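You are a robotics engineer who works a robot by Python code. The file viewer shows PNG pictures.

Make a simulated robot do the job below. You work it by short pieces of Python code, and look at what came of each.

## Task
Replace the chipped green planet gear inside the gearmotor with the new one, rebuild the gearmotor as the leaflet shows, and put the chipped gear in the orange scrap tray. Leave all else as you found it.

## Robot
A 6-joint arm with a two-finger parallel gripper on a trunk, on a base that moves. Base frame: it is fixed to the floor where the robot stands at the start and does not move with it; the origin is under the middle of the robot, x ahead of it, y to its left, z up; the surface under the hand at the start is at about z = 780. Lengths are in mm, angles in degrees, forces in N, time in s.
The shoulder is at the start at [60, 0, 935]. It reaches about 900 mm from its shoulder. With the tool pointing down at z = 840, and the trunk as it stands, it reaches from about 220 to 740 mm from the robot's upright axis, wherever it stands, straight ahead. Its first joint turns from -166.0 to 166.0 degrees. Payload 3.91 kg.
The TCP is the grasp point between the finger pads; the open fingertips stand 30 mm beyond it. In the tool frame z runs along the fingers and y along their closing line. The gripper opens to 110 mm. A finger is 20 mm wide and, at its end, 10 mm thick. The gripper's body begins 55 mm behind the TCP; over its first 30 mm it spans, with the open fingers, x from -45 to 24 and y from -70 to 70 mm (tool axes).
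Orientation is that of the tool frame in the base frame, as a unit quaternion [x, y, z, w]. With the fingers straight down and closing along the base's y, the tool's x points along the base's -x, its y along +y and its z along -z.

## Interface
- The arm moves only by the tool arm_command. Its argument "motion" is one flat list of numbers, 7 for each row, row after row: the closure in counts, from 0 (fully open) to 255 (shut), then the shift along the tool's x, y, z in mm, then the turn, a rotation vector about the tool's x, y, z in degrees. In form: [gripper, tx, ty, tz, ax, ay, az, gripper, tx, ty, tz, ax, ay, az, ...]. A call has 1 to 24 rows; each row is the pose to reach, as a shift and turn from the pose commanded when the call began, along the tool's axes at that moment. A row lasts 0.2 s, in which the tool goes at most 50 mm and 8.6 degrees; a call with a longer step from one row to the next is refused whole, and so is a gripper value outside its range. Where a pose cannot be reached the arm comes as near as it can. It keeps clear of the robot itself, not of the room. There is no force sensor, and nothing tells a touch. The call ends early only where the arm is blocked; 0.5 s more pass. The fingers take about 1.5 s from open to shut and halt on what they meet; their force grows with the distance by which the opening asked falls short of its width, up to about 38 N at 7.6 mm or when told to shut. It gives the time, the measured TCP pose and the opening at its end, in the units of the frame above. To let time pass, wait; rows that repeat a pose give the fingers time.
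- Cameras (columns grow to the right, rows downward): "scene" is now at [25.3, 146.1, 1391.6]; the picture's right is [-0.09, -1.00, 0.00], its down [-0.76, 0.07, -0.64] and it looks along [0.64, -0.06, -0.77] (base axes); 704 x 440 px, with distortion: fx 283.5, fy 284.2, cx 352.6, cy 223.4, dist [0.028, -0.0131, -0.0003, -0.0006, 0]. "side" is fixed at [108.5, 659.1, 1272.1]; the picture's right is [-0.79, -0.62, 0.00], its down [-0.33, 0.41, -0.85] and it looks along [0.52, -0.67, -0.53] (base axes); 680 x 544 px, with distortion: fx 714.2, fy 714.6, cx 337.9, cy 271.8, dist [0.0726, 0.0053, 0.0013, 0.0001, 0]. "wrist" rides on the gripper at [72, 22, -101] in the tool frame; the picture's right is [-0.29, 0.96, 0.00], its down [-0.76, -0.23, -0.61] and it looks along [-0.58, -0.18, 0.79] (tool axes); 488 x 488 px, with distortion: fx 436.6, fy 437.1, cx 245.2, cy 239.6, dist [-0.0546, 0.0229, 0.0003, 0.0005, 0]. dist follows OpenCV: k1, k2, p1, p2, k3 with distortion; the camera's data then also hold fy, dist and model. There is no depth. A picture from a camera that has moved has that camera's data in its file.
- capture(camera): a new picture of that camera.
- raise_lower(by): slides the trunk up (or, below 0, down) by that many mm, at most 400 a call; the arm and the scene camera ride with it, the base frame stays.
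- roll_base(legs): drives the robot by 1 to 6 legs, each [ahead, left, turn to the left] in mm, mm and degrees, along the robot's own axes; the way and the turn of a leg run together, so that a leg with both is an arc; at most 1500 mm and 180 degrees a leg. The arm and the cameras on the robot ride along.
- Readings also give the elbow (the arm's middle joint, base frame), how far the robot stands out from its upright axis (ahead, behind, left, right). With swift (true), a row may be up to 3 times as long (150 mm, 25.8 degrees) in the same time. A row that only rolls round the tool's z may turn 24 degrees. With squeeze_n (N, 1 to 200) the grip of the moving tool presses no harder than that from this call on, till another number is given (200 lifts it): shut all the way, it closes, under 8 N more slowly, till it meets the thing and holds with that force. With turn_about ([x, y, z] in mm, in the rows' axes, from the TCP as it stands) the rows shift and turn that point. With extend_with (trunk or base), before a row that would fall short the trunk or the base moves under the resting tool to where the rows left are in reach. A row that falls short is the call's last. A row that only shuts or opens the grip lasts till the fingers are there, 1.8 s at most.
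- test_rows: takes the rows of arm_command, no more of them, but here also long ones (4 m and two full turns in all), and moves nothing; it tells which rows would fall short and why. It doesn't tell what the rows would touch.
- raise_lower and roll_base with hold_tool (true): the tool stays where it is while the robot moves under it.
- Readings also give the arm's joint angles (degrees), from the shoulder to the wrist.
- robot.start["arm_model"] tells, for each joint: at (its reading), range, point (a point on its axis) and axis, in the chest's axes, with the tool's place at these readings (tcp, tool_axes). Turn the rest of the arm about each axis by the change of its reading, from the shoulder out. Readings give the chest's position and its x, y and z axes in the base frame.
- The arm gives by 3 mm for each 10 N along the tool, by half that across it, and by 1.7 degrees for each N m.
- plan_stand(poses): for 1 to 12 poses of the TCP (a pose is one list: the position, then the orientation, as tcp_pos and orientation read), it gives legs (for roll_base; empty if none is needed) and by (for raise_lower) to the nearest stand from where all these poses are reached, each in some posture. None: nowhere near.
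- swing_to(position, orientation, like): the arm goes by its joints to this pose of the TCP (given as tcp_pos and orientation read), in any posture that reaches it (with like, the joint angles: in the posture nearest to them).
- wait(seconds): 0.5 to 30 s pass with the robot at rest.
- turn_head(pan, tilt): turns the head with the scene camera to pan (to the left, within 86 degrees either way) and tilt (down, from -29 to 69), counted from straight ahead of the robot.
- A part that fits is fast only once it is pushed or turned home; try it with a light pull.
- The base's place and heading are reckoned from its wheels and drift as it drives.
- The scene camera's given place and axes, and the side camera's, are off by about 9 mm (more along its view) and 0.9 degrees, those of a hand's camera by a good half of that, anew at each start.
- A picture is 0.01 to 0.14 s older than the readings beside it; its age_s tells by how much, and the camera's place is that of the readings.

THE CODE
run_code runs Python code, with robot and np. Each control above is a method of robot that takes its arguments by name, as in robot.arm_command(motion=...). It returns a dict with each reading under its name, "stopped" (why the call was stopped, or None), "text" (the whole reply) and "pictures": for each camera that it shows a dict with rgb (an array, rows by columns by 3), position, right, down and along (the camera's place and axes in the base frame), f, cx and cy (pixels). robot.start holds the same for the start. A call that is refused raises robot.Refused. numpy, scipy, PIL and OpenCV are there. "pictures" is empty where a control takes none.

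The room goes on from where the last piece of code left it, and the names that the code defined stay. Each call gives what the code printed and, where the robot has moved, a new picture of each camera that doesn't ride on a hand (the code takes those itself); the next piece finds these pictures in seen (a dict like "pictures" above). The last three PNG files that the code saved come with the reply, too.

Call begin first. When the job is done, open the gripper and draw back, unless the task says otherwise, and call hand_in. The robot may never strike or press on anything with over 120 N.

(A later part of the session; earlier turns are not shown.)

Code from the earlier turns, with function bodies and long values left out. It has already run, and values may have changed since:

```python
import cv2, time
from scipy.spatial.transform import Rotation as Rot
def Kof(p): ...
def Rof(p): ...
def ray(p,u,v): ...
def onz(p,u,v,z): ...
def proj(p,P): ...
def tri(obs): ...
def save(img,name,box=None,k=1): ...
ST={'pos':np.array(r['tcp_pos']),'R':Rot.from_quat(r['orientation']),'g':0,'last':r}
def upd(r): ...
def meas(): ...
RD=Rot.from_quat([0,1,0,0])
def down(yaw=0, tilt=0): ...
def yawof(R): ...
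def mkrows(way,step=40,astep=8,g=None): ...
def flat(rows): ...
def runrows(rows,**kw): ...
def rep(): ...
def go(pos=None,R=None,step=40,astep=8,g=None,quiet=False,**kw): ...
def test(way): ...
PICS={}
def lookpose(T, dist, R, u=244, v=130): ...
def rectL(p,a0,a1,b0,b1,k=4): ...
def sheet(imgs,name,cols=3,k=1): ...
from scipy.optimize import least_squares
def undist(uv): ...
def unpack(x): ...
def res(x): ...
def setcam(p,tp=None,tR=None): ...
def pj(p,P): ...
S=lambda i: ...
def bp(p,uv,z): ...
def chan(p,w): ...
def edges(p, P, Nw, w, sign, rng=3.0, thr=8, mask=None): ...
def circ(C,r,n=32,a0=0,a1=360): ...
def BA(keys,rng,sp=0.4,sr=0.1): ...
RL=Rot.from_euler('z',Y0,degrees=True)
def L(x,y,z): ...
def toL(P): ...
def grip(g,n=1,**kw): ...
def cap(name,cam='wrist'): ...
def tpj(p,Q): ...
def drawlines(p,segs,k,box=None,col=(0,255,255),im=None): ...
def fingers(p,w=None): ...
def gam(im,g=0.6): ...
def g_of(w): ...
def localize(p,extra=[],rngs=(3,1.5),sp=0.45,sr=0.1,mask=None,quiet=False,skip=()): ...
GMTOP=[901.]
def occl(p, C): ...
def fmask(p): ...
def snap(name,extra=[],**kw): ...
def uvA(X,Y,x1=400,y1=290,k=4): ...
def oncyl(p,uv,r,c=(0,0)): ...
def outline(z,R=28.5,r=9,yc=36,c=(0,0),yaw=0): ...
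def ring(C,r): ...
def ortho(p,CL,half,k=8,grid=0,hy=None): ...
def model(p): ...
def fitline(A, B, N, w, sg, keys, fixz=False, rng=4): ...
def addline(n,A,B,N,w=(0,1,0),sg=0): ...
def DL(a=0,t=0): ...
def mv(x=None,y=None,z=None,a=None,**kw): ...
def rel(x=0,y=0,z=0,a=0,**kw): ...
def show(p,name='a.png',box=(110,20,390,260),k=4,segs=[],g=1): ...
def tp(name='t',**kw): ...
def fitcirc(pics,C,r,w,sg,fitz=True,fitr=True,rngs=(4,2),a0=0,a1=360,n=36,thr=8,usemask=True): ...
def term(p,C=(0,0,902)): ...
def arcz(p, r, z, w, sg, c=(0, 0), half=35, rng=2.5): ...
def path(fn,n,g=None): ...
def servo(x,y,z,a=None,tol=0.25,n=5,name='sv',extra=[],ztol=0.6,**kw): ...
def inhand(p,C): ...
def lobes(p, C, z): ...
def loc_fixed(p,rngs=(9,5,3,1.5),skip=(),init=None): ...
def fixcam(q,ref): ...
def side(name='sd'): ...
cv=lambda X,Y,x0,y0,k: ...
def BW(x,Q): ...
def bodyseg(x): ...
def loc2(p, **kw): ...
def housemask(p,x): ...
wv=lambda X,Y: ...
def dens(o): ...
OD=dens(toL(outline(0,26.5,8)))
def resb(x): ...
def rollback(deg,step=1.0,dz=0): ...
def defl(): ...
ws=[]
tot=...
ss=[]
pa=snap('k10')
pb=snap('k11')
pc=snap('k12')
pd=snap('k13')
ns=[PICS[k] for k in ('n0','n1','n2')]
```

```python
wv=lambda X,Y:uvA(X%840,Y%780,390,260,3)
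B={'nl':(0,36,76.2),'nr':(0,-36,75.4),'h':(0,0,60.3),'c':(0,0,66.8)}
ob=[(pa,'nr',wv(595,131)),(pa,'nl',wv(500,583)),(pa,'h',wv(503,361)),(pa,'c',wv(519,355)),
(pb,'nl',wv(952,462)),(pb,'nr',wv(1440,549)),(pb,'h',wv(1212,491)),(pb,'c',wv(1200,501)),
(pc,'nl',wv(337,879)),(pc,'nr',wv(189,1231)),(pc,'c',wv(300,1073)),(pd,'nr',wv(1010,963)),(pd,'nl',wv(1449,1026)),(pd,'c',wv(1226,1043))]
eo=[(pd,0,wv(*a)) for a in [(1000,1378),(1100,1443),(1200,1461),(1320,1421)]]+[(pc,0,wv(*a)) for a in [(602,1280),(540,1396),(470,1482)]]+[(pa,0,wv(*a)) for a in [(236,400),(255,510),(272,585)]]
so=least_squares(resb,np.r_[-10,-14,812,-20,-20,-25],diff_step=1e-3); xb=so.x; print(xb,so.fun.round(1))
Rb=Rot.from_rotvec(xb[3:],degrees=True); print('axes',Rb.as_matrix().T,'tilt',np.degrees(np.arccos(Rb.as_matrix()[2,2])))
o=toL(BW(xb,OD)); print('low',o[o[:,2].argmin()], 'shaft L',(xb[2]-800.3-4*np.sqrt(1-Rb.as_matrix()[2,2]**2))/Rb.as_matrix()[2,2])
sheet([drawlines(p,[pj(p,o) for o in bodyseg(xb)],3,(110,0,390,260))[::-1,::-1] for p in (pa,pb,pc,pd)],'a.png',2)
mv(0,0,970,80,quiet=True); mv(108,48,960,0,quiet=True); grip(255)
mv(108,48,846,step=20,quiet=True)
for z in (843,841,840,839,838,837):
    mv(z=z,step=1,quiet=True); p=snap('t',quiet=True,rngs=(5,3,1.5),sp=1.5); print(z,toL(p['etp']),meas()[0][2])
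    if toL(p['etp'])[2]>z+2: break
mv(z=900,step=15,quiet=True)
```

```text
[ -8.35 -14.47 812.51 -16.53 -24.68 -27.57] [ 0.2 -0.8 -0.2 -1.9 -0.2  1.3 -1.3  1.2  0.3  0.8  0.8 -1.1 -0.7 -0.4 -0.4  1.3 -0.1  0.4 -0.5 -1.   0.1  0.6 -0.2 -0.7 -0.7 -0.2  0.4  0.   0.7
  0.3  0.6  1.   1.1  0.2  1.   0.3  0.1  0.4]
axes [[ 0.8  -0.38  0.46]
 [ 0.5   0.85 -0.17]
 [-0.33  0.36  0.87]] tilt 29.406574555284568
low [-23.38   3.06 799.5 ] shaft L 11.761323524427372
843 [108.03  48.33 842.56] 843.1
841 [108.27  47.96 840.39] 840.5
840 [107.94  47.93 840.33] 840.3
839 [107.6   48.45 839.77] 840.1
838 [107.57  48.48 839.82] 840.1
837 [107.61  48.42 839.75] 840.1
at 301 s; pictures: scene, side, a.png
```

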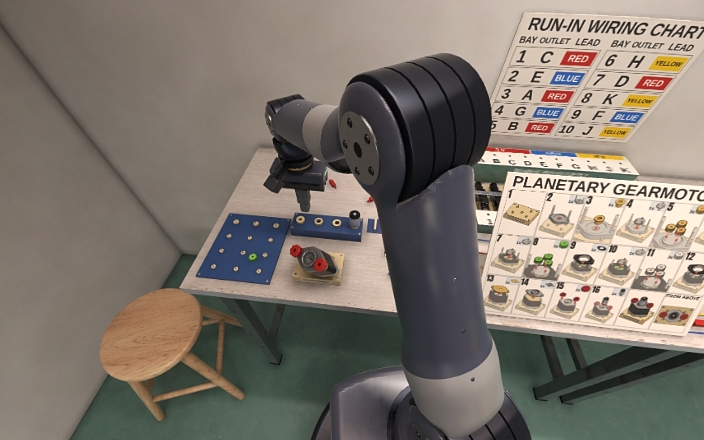

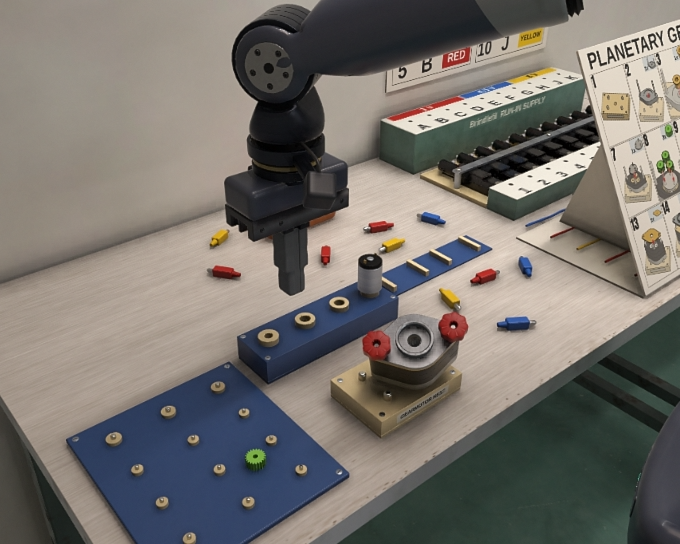

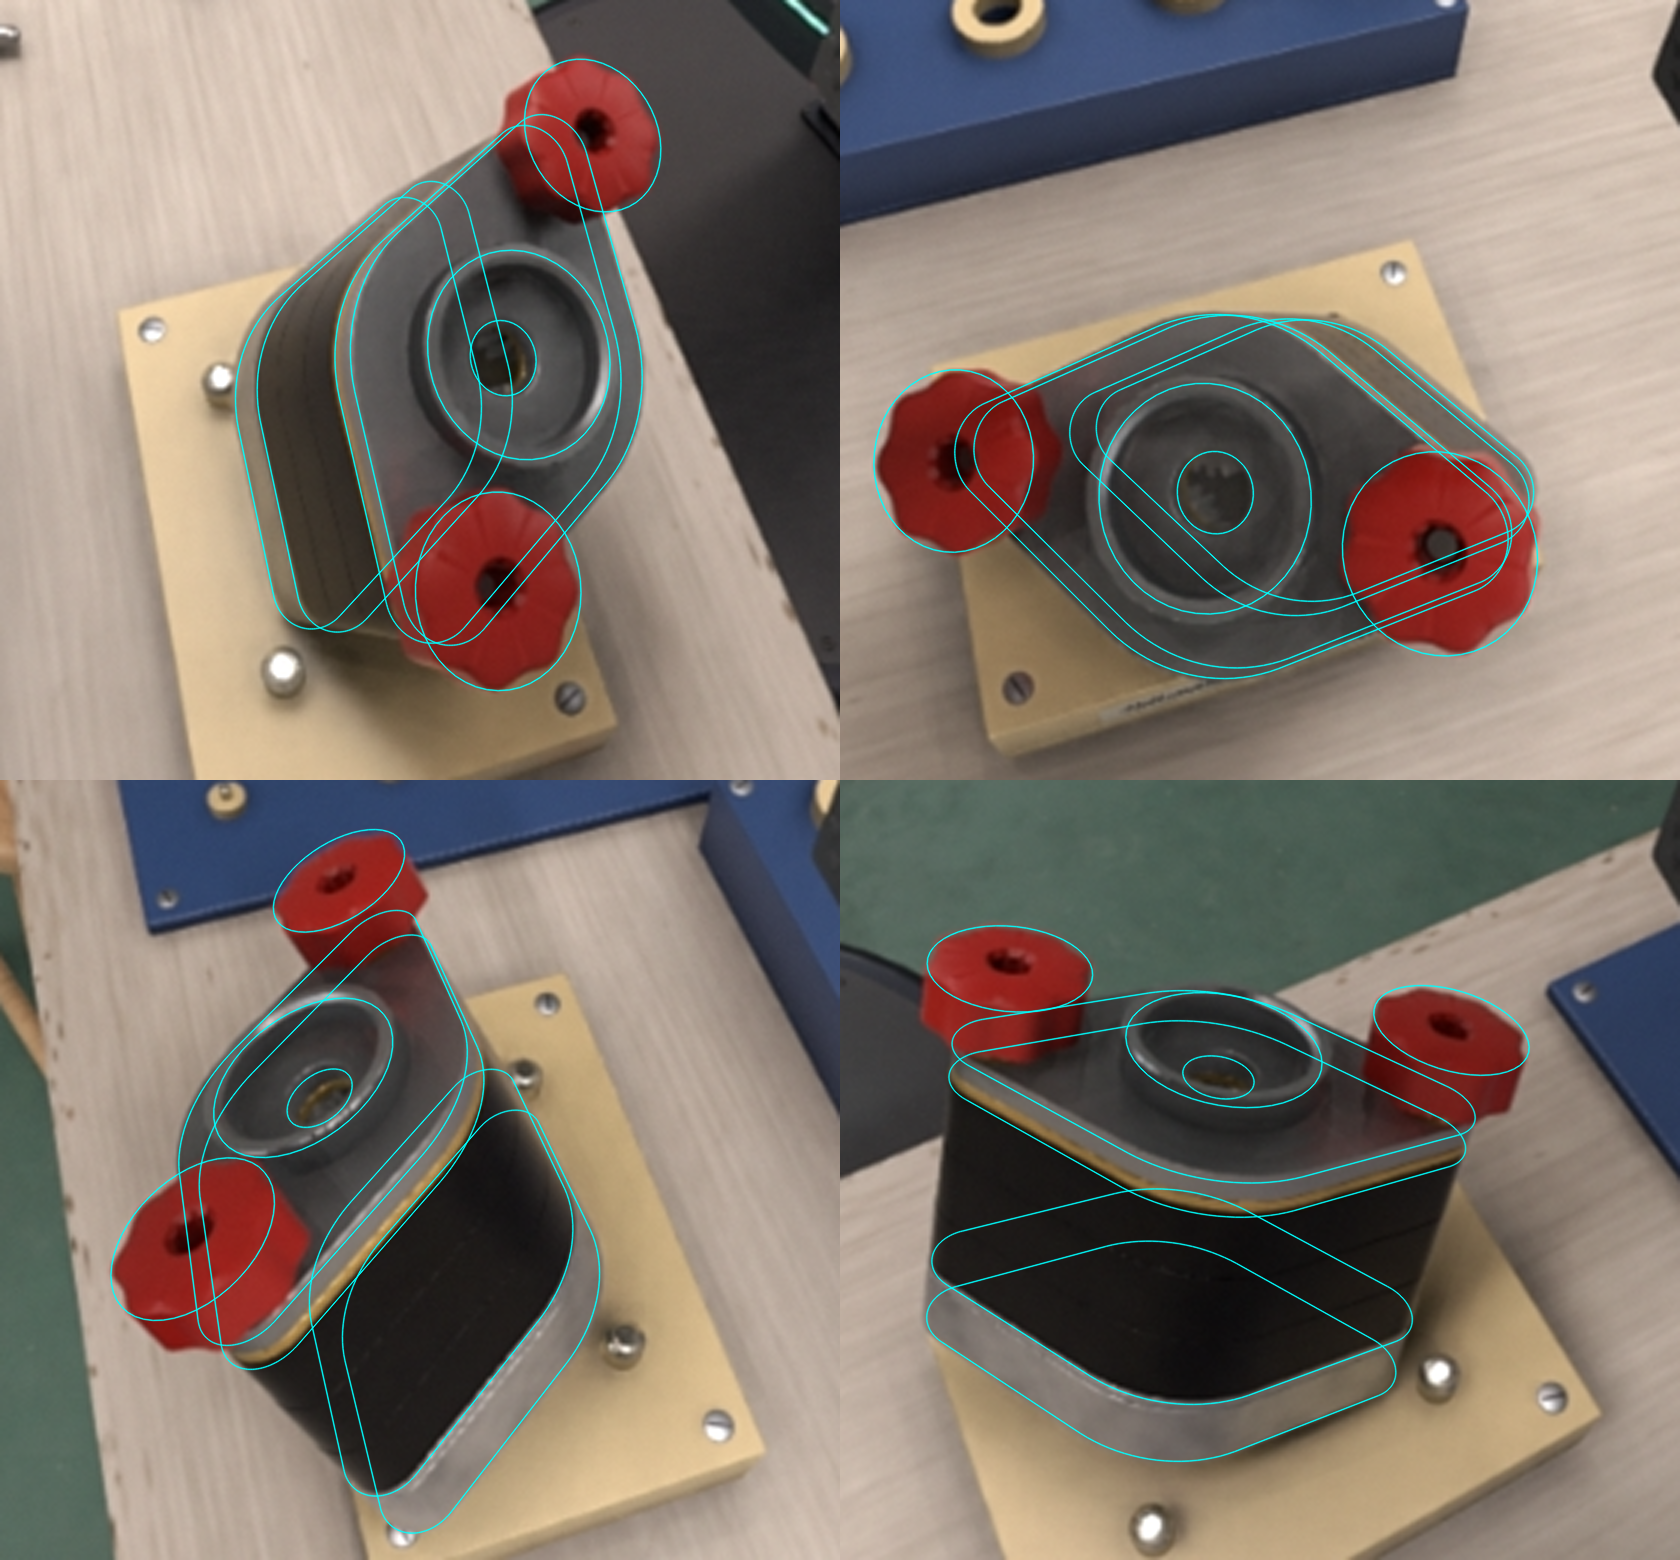

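```python
TIP=31.5
RbW=RL*Rb
Rg=RbW*Rot.from_euler('z',90,degrees=True)*RD
Pg=BW(xb,(0,0,57)); Pa=BW(xb,(0,0,125))
print(toL(Pg),toL(Pa))
mv(z=975,quiet=True); grip(g_of(72))
way=[(L(-20,10,985),DL(60)),(Pa+[0,0,30],Rg),(Pa,Rg),(Pg,Rg)]
test(way)
runrows(mkrows(way[:3])); rep()
go(BW(xb,(0,0,95)),step=10); p=cap('k14'); q=side()
save(gam(drawlines(p,[pj(p,o) for o in bodyseg(xb)],3,(60,0,440,300))[::-1,::-1]),'a.png'); save(q,'b.png',(300,230,520,430),4)
```

```text
[-27.11   6.3  862.17] [-49.49  31.08 921.4 ]
every row is in reach
t 306.1 meas [355.5 229.7 922.3] err [-0.47  1.77  0.9 ] rot err [-0.16  0.04 -0.24] yaw 46.5 w 71.8
t 307.0 meas [363.6 216.  895.3] err [0.4  0.9  0.03] rot err [-0.07  0.11 -0.14] yaw 46.6 w 71.8
at 307 s; pictures: scene, side, a.png, b.png
```

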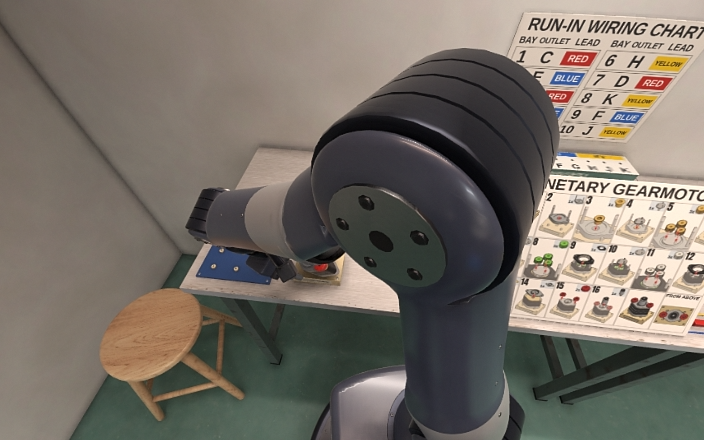

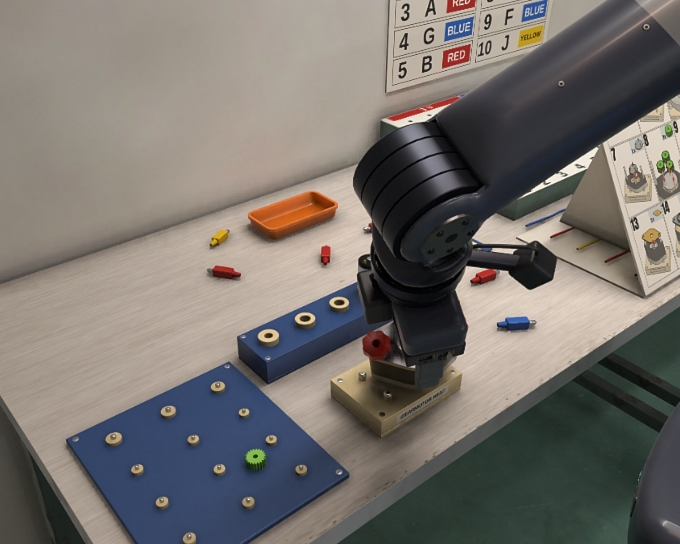

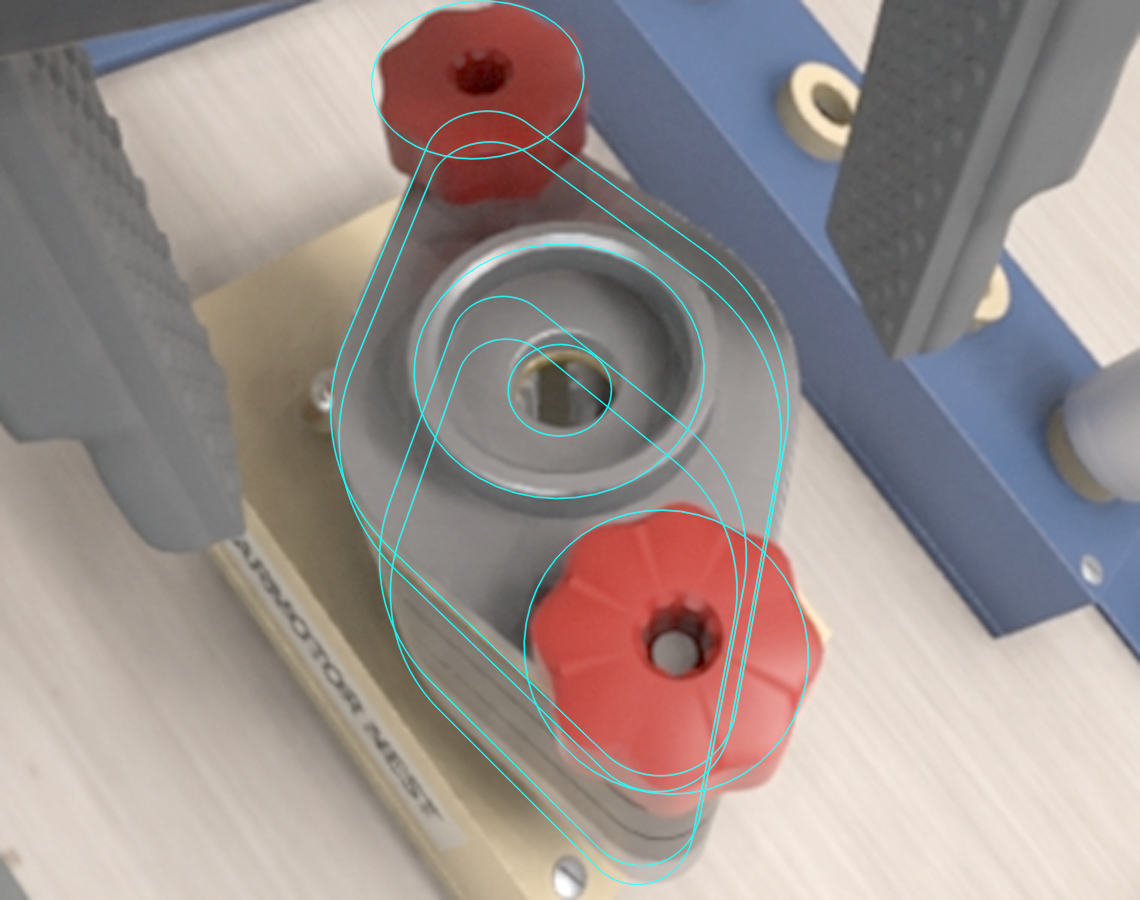

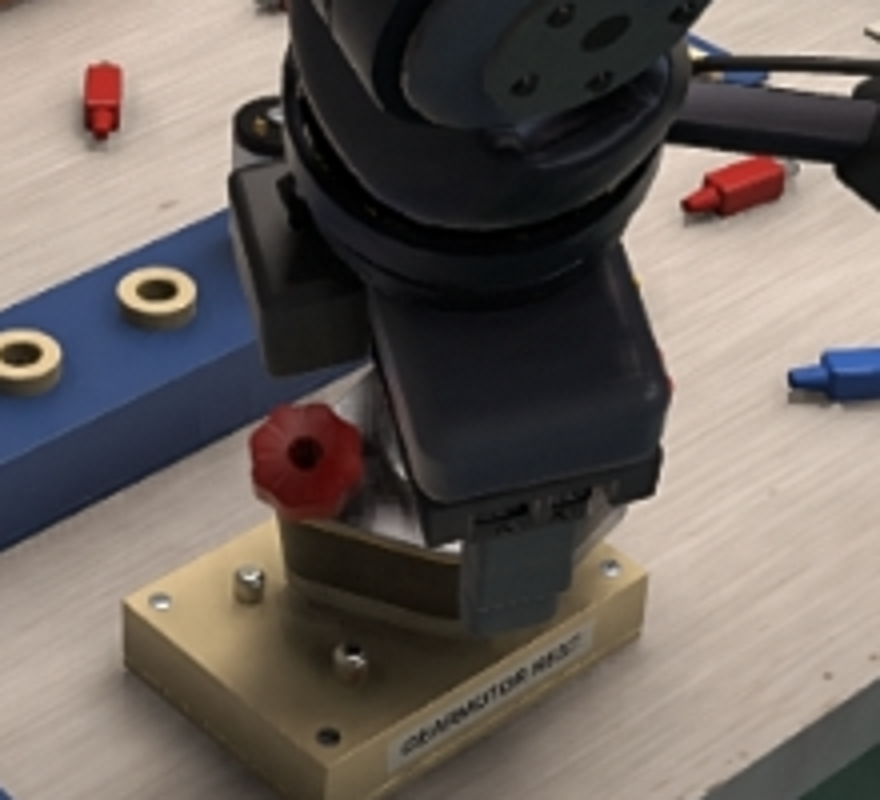

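```python
go(BW(xb,(0.6,0.5,57)),step=6); defl()
grip(g_of(58)); print(grip(255,squeeze_n=200)); defl(); p0=cap('k15')
rel(z=10,step=2); defl(); p1=cap('k16')
rel(z=20,step=5); defl(); p2=cap('k17')
sheet([gam(p['rgb'][0:330,80:420][::-1,::-1]) for p in (p0,p1,p2)],'a.png',3,1.8)
```

```text
t 308.7 meas [373.7 199.7 862.1] err [ 0.59  0.83 -0.26] rot err [ 0.03  0.16 -0.14] yaw 46.6 w 71.8
defl L [ 0.19  0.49 -0.56] rot [-0.    0.16 -0.14]
53.5
defl L [-0.09  0.84 -0.16] rot [-0.27 -0.04 -0.14]
t 311.9 meas [372.7 200.  873. ] err [-0.41  1.13  0.64] rot err [-0.17  0.07 -0.14] yaw 46.6 w 53.5
defl L [-0.85  0.56  0.34] rot [-0.18  0.03 -0.14]
t 313.2 meas [374.3 200.2 891.8] err [ 1.19  1.33 -0.56] rot err [-0.17  0.07 -0.14] yaw 46.6 w 53.5
defl L [ 0.67  1.11 -0.86] rot [-0.18  0.03 -0.14]
at 313 s; pictures: scene, side, a.png
```

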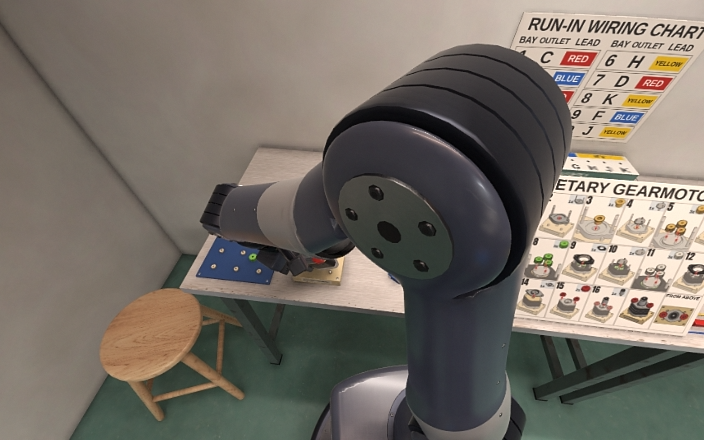

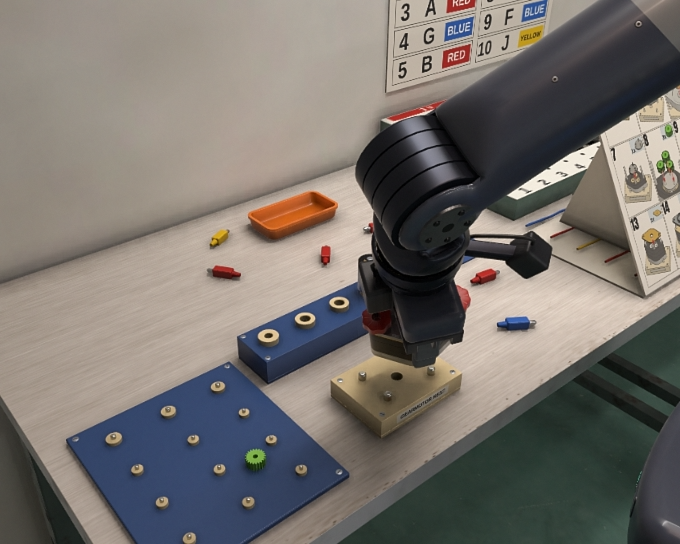

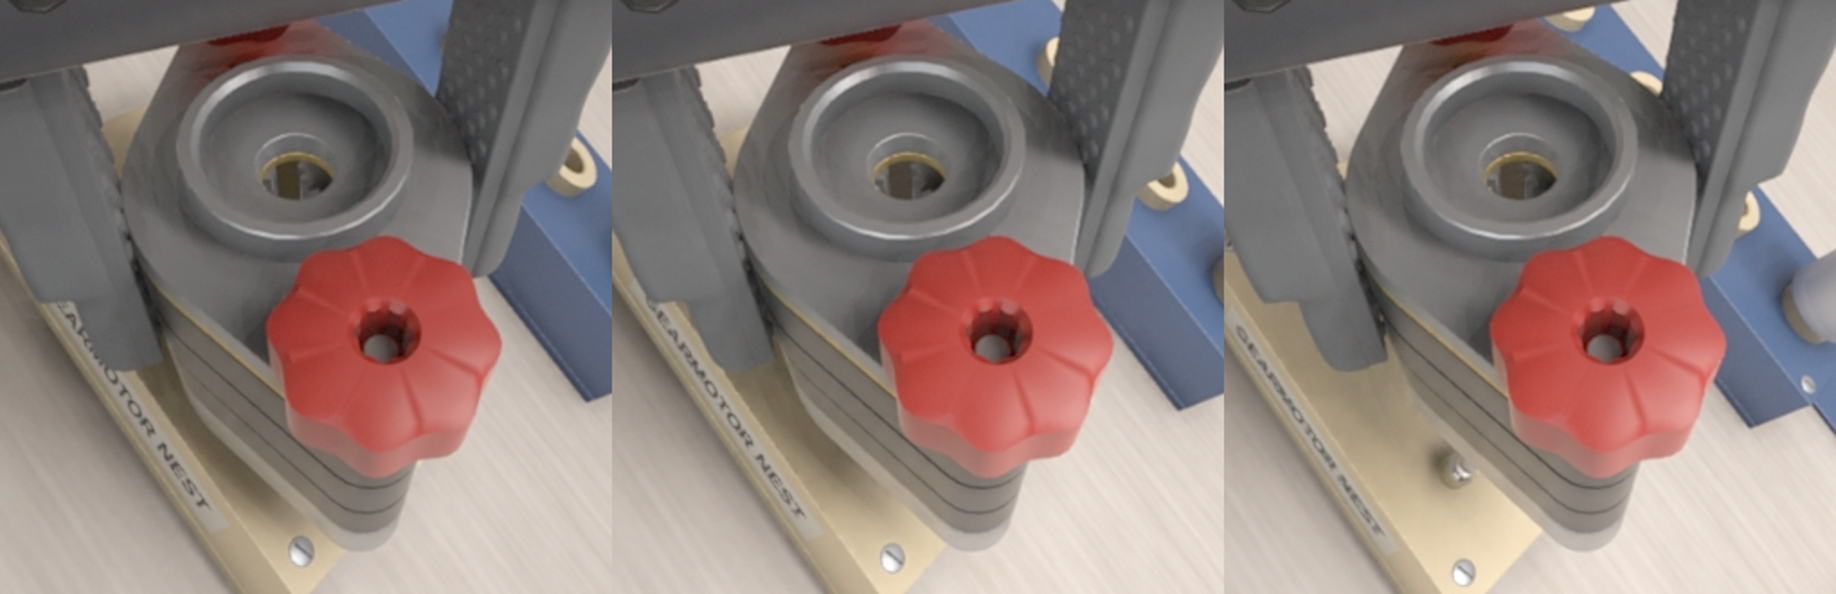

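```python
go(L(0,0,892),DL(90),step=6,astep=4); GMTOP[0]=700
upd(robot.wait(seconds=0.5)); p=cap('k18'); xb=np.r_[0,0,892-57,0,0,0.]
localize(p,mask=housemask(p,xb)); q=side('k18s'); 
save(gam(drawlines(p,[pj(p,o) for o in bodyseg(xb)],4,(100,0,400,330))[::-1,::-1]),'a.png'); save(drawlines(q,[pj(q,o) for o in bodyseg(xb)[:1]],6,(320,250,480,430)),'b.png')
```

```text
t 316.4 meas [397.4 188.4 891.8] err [-0.02  1.67 -0.2 ] rot err [ 0.39 -0.13 -0.05] yaw 77.2 w 53.5
loc: tcpL [ -0.93   0.7  891.81] dL [-0.93  0.7  -0.19] drot [ 0.1   0.   -0.09] sd [0.13 0.17 0.16] rms 0.43 77 C2 N3 n-x n+x
at 317 s; pictures: scene, side, a.png, b.png
```

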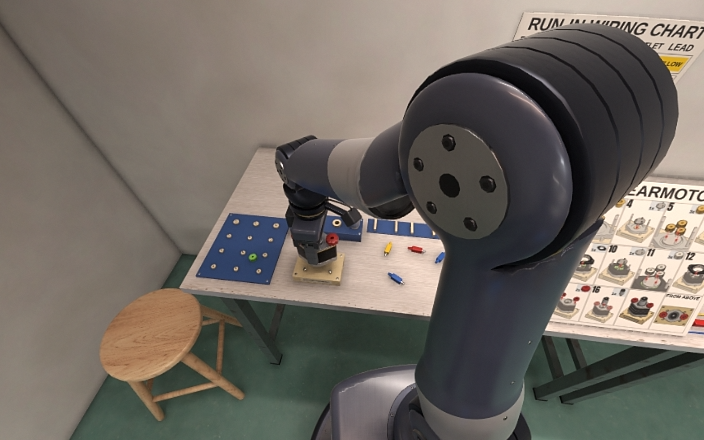

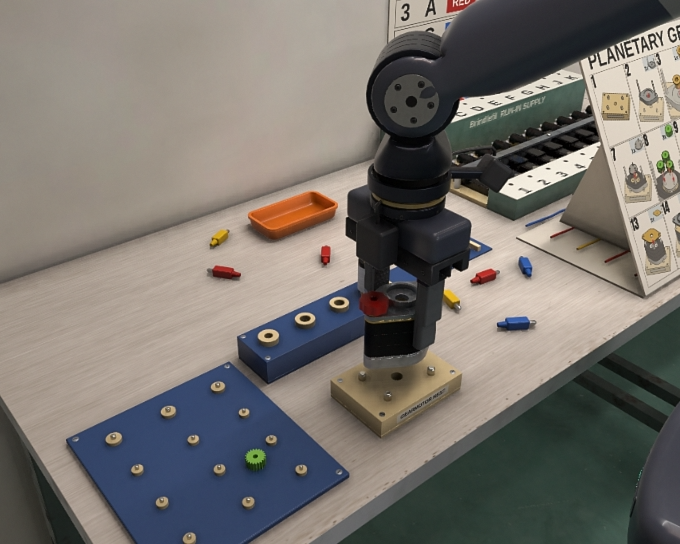

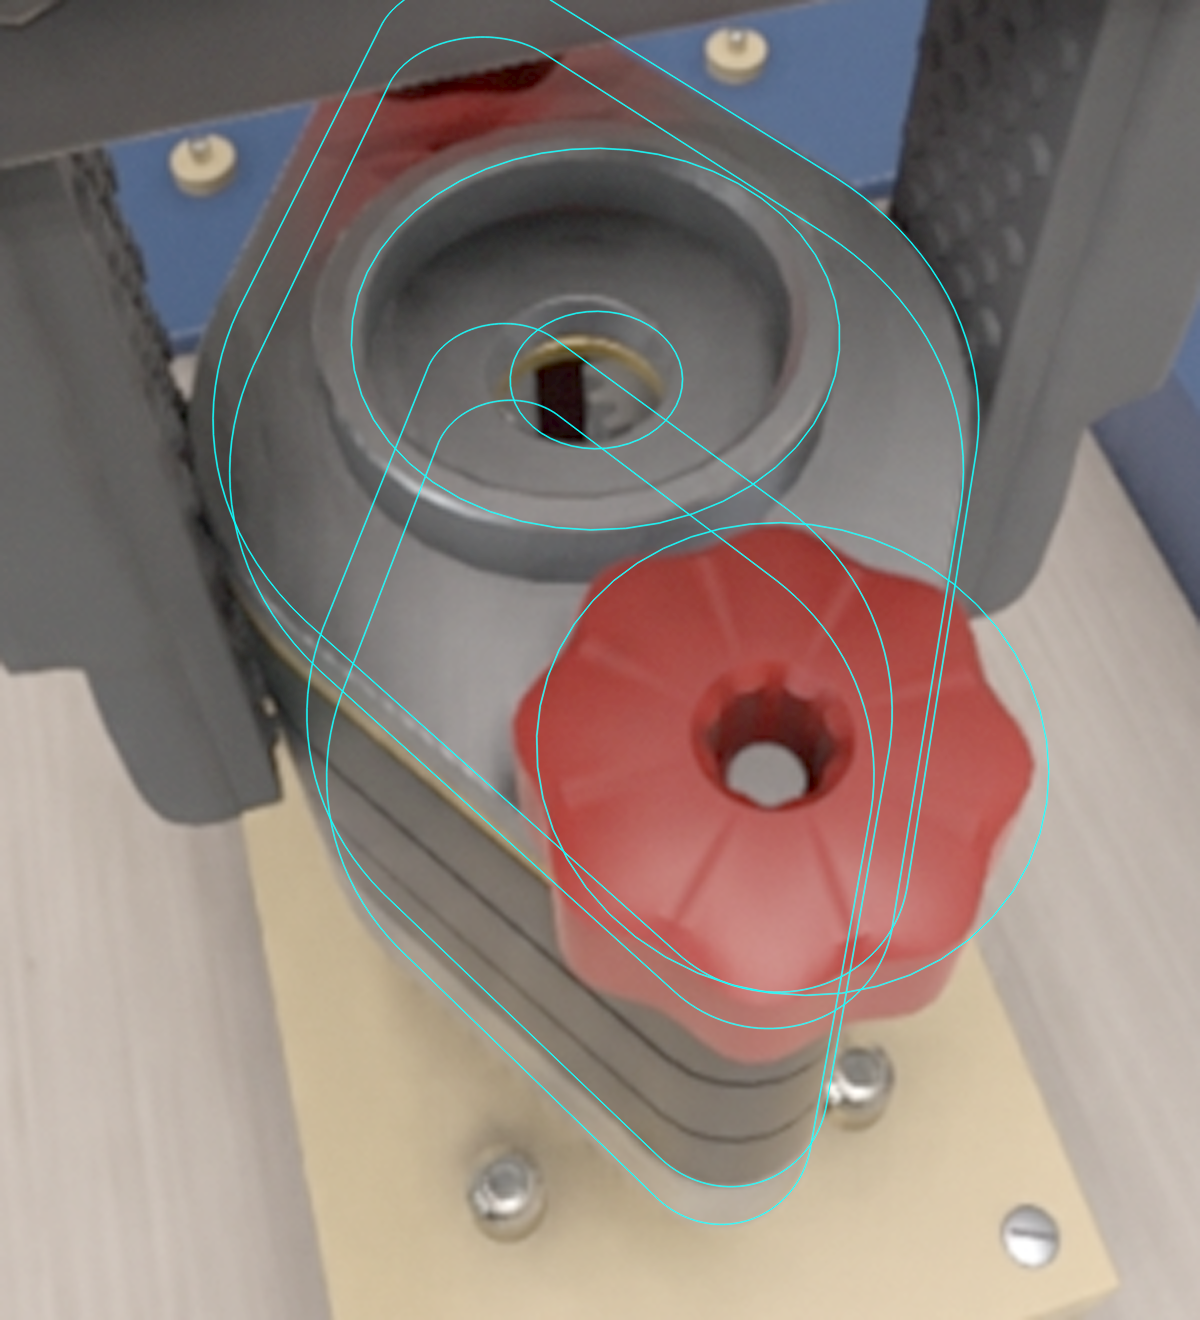

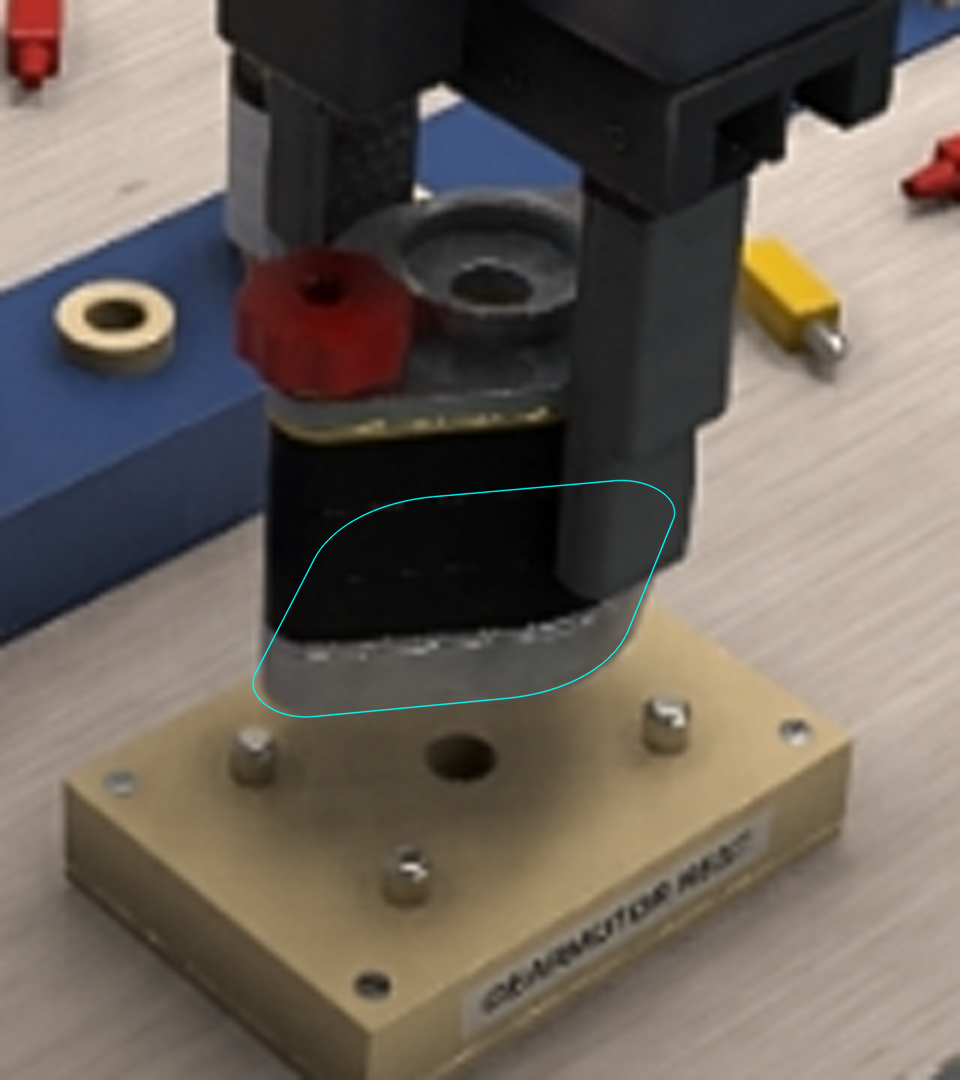

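```python
def hsnap(name):
    upd(robot.wait(seconds=0.5)); p=cap(name); t=toL(p['cpos']); localize(p,mask=housemask(p,np.r_[t[:2],t[2]-57,0,0,0]),rngs=(4,2.5,1.5),sp=0.8); return p
mv(0.6,-0.3,873,step=4,quiet=True); p=hsnap('k19')
for z in (869,865,862,859,857):
    mv(z=z,step=1.2,quiet=True); p=hsnap('k20'); defl()
    if meas()[0][2]>z+2.5: break
q=side(); save(q,'b.png',(320,270,480,430),6)
```

```text
loc: tcpL [  0.51   0.28 872.61] dL [-0.09  0.58 -0.39] drot [ 0.04 -0.06 -0.09] sd [0.11 0.14 0.17] rms 0.50 73 C2 N3 n-x n+x n-y 
loc: tcpL [  0.96  -0.21 868.34] dL [ 0.36  0.09 -0.66] drot [ 0.04 -0.06 -0.1 ] sd [0.1  0.13 0.16] rms 0.50 73 C2 N3 n-x n+x n-y 
defl L [ 0.33 -0.24 -0.5 ] rot [ 0.41 -0.04 -0.12]
loc: tcpL [  0.37  -0.42 864.9 ] dL [-0.23 -0.12 -0.1 ] drot [ 0.04 -0.09 -0.1 ] sd [0.1  0.13 0.16] rms 0.50 71 C2 N3 n-x n+x n-y 
defl L [-1.52 -1.58 -0.2 ] rot [ 0.41 -0.04 -0.21]
loc: tcpL [  0.19  -0.01 863.81] dL [-0.41  0.29  1.81] drot [ 0.05 -0.1  -0.15] sd [0.1  0.12 0.16] rms 0.46 54 C2 N3 n-x n+x n-y 
defl L [-0.83  0.83  2.6 ] rot [ 0.23  0.11 -0.21]
at 324 s; pictures: scene, side, b.png
```

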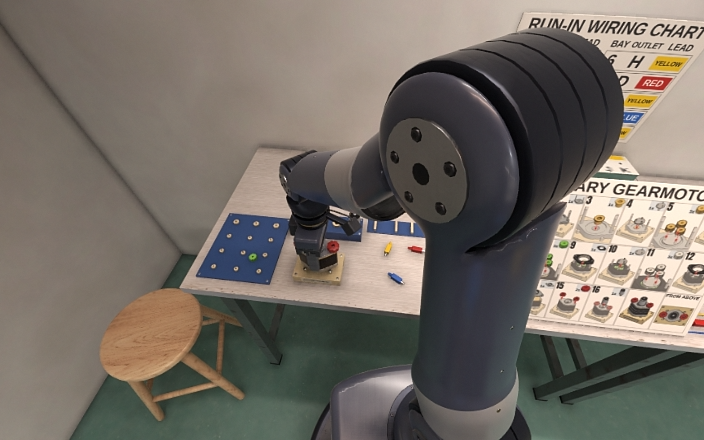

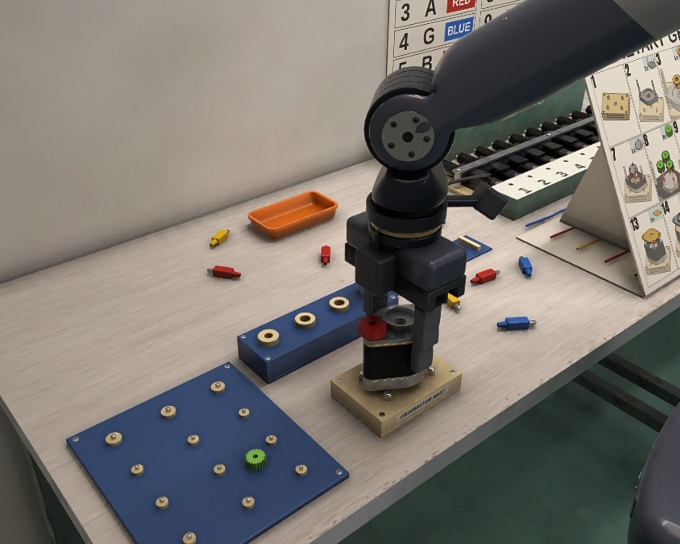

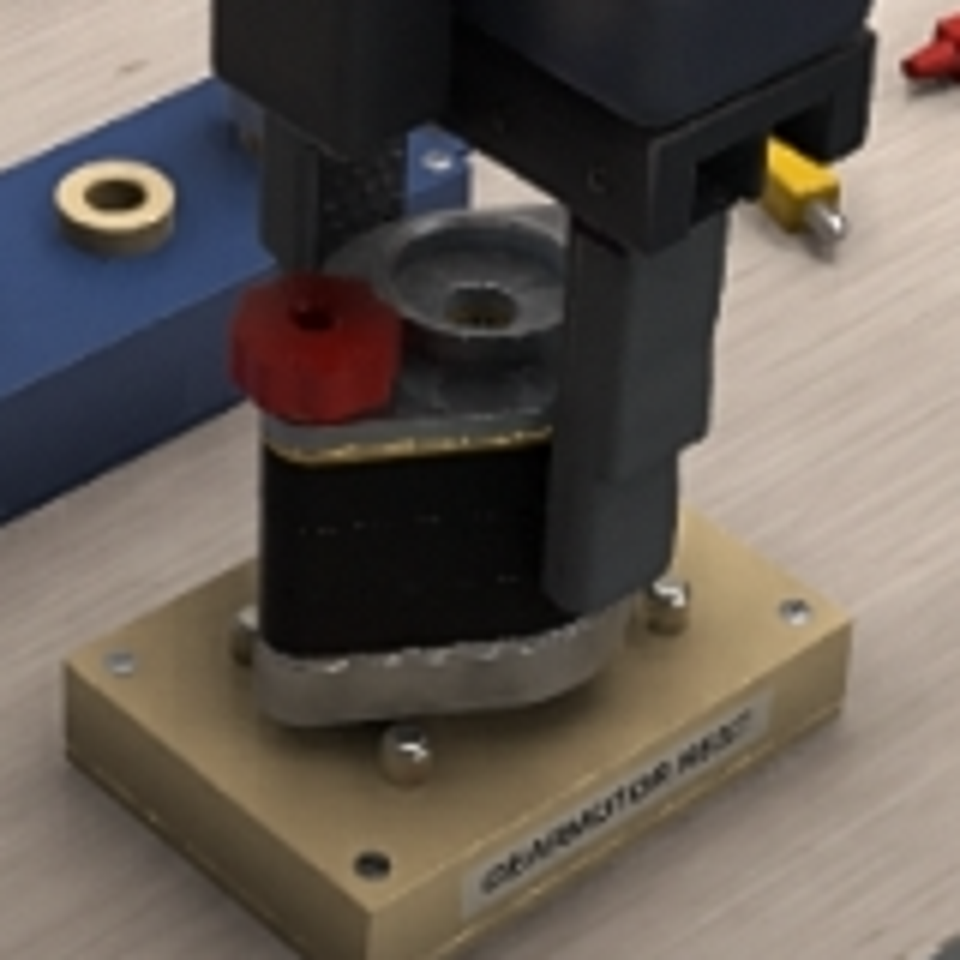

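```python
def outl(R,r,yc=36,ds=2.0):
    ph=np.arcsin((R-r)/yc); P=[];N=[]
    def arc(c,rad,a0,a1):
        for a in np.linspace(a0,a1,max(2,int(abs(a1-a0)*(26.7 if rad>15 else 8)/ds)),endpoint=False):
            n=np.array([np.cos(a),np.sin(a)]); P.append(c+rad*n); N.append(n)
    def seg(A,B,a):
        for t in np.linspace(0,1,int(31/ds),endpoint=False): P.append(A+(B-A)*t); N.append(np.array([np.cos(a),np.sin(a)]))
    u=lambda a:np.array([np.cos(a),np.sin(a)]); z=np.zeros(2); c=np.array([0,yc])
    arc(z,R,-ph,ph); seg(R*u(ph),c+r*u(ph),ph); arc(c,r,ph,np.pi-ph); seg(c+r*u(np.pi-ph),R*u(np.pi-ph),np.pi-ph)
    P=np.array(P);N=np.array(N); P=np.r_[P,-P];N=np.r_[N,-N]
    return np.c_[P,0*P[:,0]],np.c_[N,0*N[:,0]]
def fitbody(pics,x0,feats,free=(0,1,5),rngs=(4,2,1.5),prior=(3,3,3,2,2,4),dbg=None,thr=7):
    # feats: list of (P,N,side,w,sign) in body coords; side: 'near','far','all'
    x=np.array(x0,float); x0=x.copy(); free=list(free)
    for rng in rngs:
        E=[]
        for p in pics:
            m=fmask(p) if 'etp' in p else None
            for P,N,sd_,w,sg in feats:
                Rq=RL*Rot.from_rotvec(x[3:],degrees=True); PW=BW(x,P); NW=Rq.apply(N); v=p['position']-PW; v/=np.linalg.norm(v,axis=1)[:,None]; c=(v*NW).sum(1)
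                k=np.ones(len(P),bool) if sd_=='all' else (c>0.02 if sd_=='near' else c<-0.02)
                if k.sum()<2: continue
                e,sc,ok=edges(p,PW[k],NW[k],w,sg,rng,thr,m)
                if ok.sum(): E.append((p,e,sc,P[k][ok],N[k][ok]))
        def res(y):
            xx=x.copy(); xx[free]=y; Rq=(RL*Rot.from_rotvec(xx[3:],degrees=True)); o=[]
            for p,e,sc,P,N in E:
                PW=BW(xx,P); uv=pj(p,PW); t=pj(p,PW+0.05*Rq.apply(np.cross([0,0,1.],N)))-uv; t/=np.linalg.norm(t,axis=1)[:,None]
                o.append(((e-uv)[:,0]*t[:,1]-(e-uv)[:,1]*t[:,0])/0.5)
            o=np.concatenate(o); return np.r_[np.sign(o)*np.sqrt(np.log1p(o*o)),(y-x0[free])/np.array(prior)[free]]
        so=least_squares(res,x[free]); x[free]=so.x
    if dbg:
        ims=[]
        for p in pics:
            ee=np.concatenate([e for p_,e,*_ in E if p_ is p]); b=(int(max(0,ee[:,0].min()-15)),int(max(0,ee[:,1].min()-15))); b=b+(int(ee[:,0].max()+15),int(ee[:,1].max()+15))
            im=drawlines(p,[pj(p,BW(x,np.r_[P,P[:1]])) for P,*_ in feats],4,b); 
            for u in ee: cv2.circle(im,tuple(((u-b[:2]+.5)*4).astype(int)),2,(255,0,255),-1)
            im=gam(im[::-1,::-1] if 'etp' in p else im,0.75); ims.append(im)
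        h=max(i.shape[0] for i in ims); save(np.hstack([np.pad(i,((0,h-i.shape[0]),(0,0),(0,0))) for i in ims]),dbg)
    print('fit',x,'n',len(so.fun)-len(free),'rms %.2f'%so.fun[:-len(free)].std(),'sd',np.sqrt(np.diag(np.linalg.inv(so.jac.T@so.jac))))
    return x
OP,ON=outl(26.7,8)
LUM=(0.33,0.33,0.33)
def cf(c,r,n=36):
    P,N=circ(c,r,n); return P,N
feats=[(OP+[0,0,60.2],ON,'all',LUM,0),(OP+[0,0,0.1],ON,'near',(1,0,-1),0),(*cf((0,0,66.8),17.1),'near',LUM,0),(*cf((0,0,60.2),6.2),'near',LUM,0),(OP+[0,0,53.6],ON,'near',(1,0,-1),0)]
p=PICS['k20']; t=toL(p['etp'])
xb=fitbody([p],np.r_[t[0],t[1],t[2]-57,0,0,0],feats,free=(0,1,2,3,4,5),dbg='a.png')
```

```text
fit [  0.3   -1.78 808.56  -0.62  -0.42   1.35] n 62 rms 0.59 sd [0.19 0.37 0.18 0.25 0.19 0.19]
at 324 s; pictures: a.png
```

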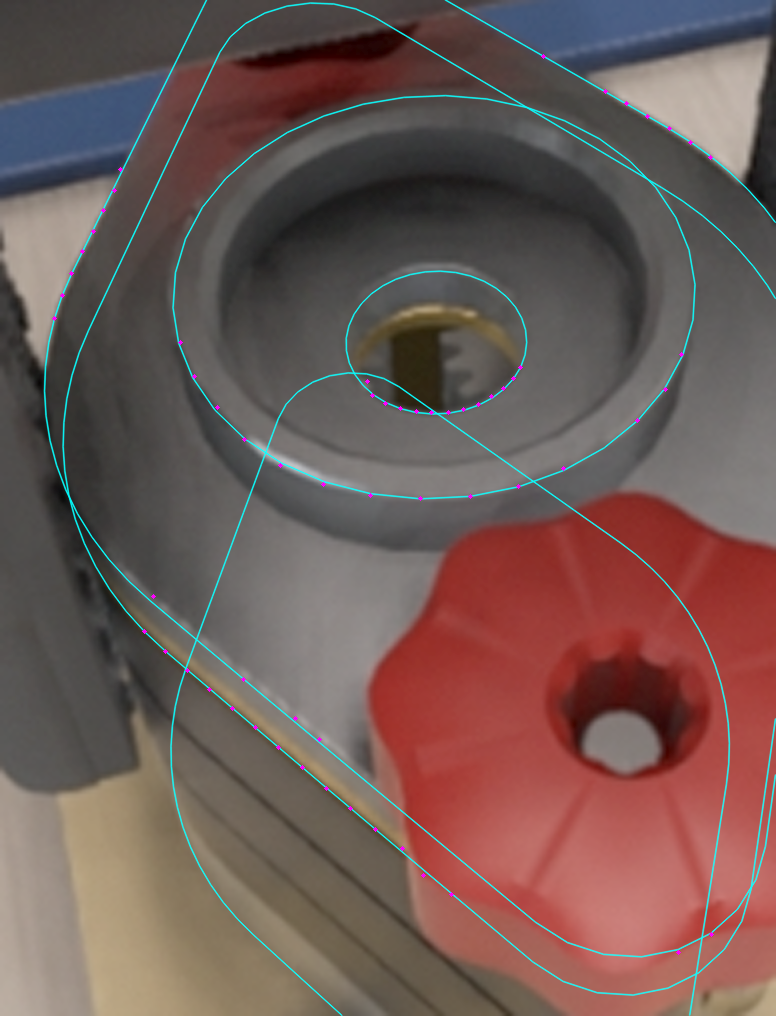

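```python
mv(z=865.5,step=1.5,quiet=True); mv(0.2,0.9,865.5,88.9,quiet=True); p=hsnap('k21')
for z in (862.5,860,858,856):
    mv(z=z,step=1.2,quiet=True); p=hsnap('k20'); defl()
    if toL(p['etp'])[2]>z+1.6: break
q=side(); save(drawlines(q,[pj(q,outline(800.3,26.7,8))],6,(320,270,480,430)),'b.png')
```

```text
loc: tcpL [ -0.15   1.   865.3 ] dL [-0.35  0.1  -0.2 ] drot [ 0.01 -0.06  0.09] sd [0.1  0.13 0.16] rms 0.51 71 C2 N3 n-x n+x n-y 
loc: tcpL [ -0.17   0.56 862.88] dL [-0.37 -0.34  0.38] drot [ 0.   -0.07  0.08] sd [0.1  0.13 0.16] rms 0.54 71 C2 N3 n-x n+x n-y 
defl L [-1.07  0.62 -0.3 ] rot [ 0.32  0.03 -0.01]
loc: tcpL [  0.06   1.   860.31] dL [-0.14  0.1   0.31] drot [ 0.02 -0.08  0.06] sd [0.1  0.12 0.17] rms 0.51 49 C2 N3 n-x n+x n-y 
defl L [ 0.21 -0.02 -0.3 ] rot [ 0.32  0.03 -0.01]
loc: tcpL [ -0.01   0.71 857.61] dL [-0.21 -0.19 -0.39] drot [ 0.03 -0.08  0.06] sd [0.09 0.11 0.16] rms 0.50 49 C2 N3 n-x n+x n-y 
defl L [-0.76 -0.75  0.1 ] rot [ 0.32  0.03 -0.17]
loc: tcpL [ -0.25   0.99 857.03] dL [-0.45  0.09  1.03] drot [ 0.04 -0.12  0.01] sd [0.09 0.12 0.16] rms 0.51 46 C2 N3 n-x n+x n-y 
defl L [-0.39 -0.56  1.2 ] rot [ 0.39  0.12 -0.01]
at 332 s; pictures: scene, side, b.png
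```

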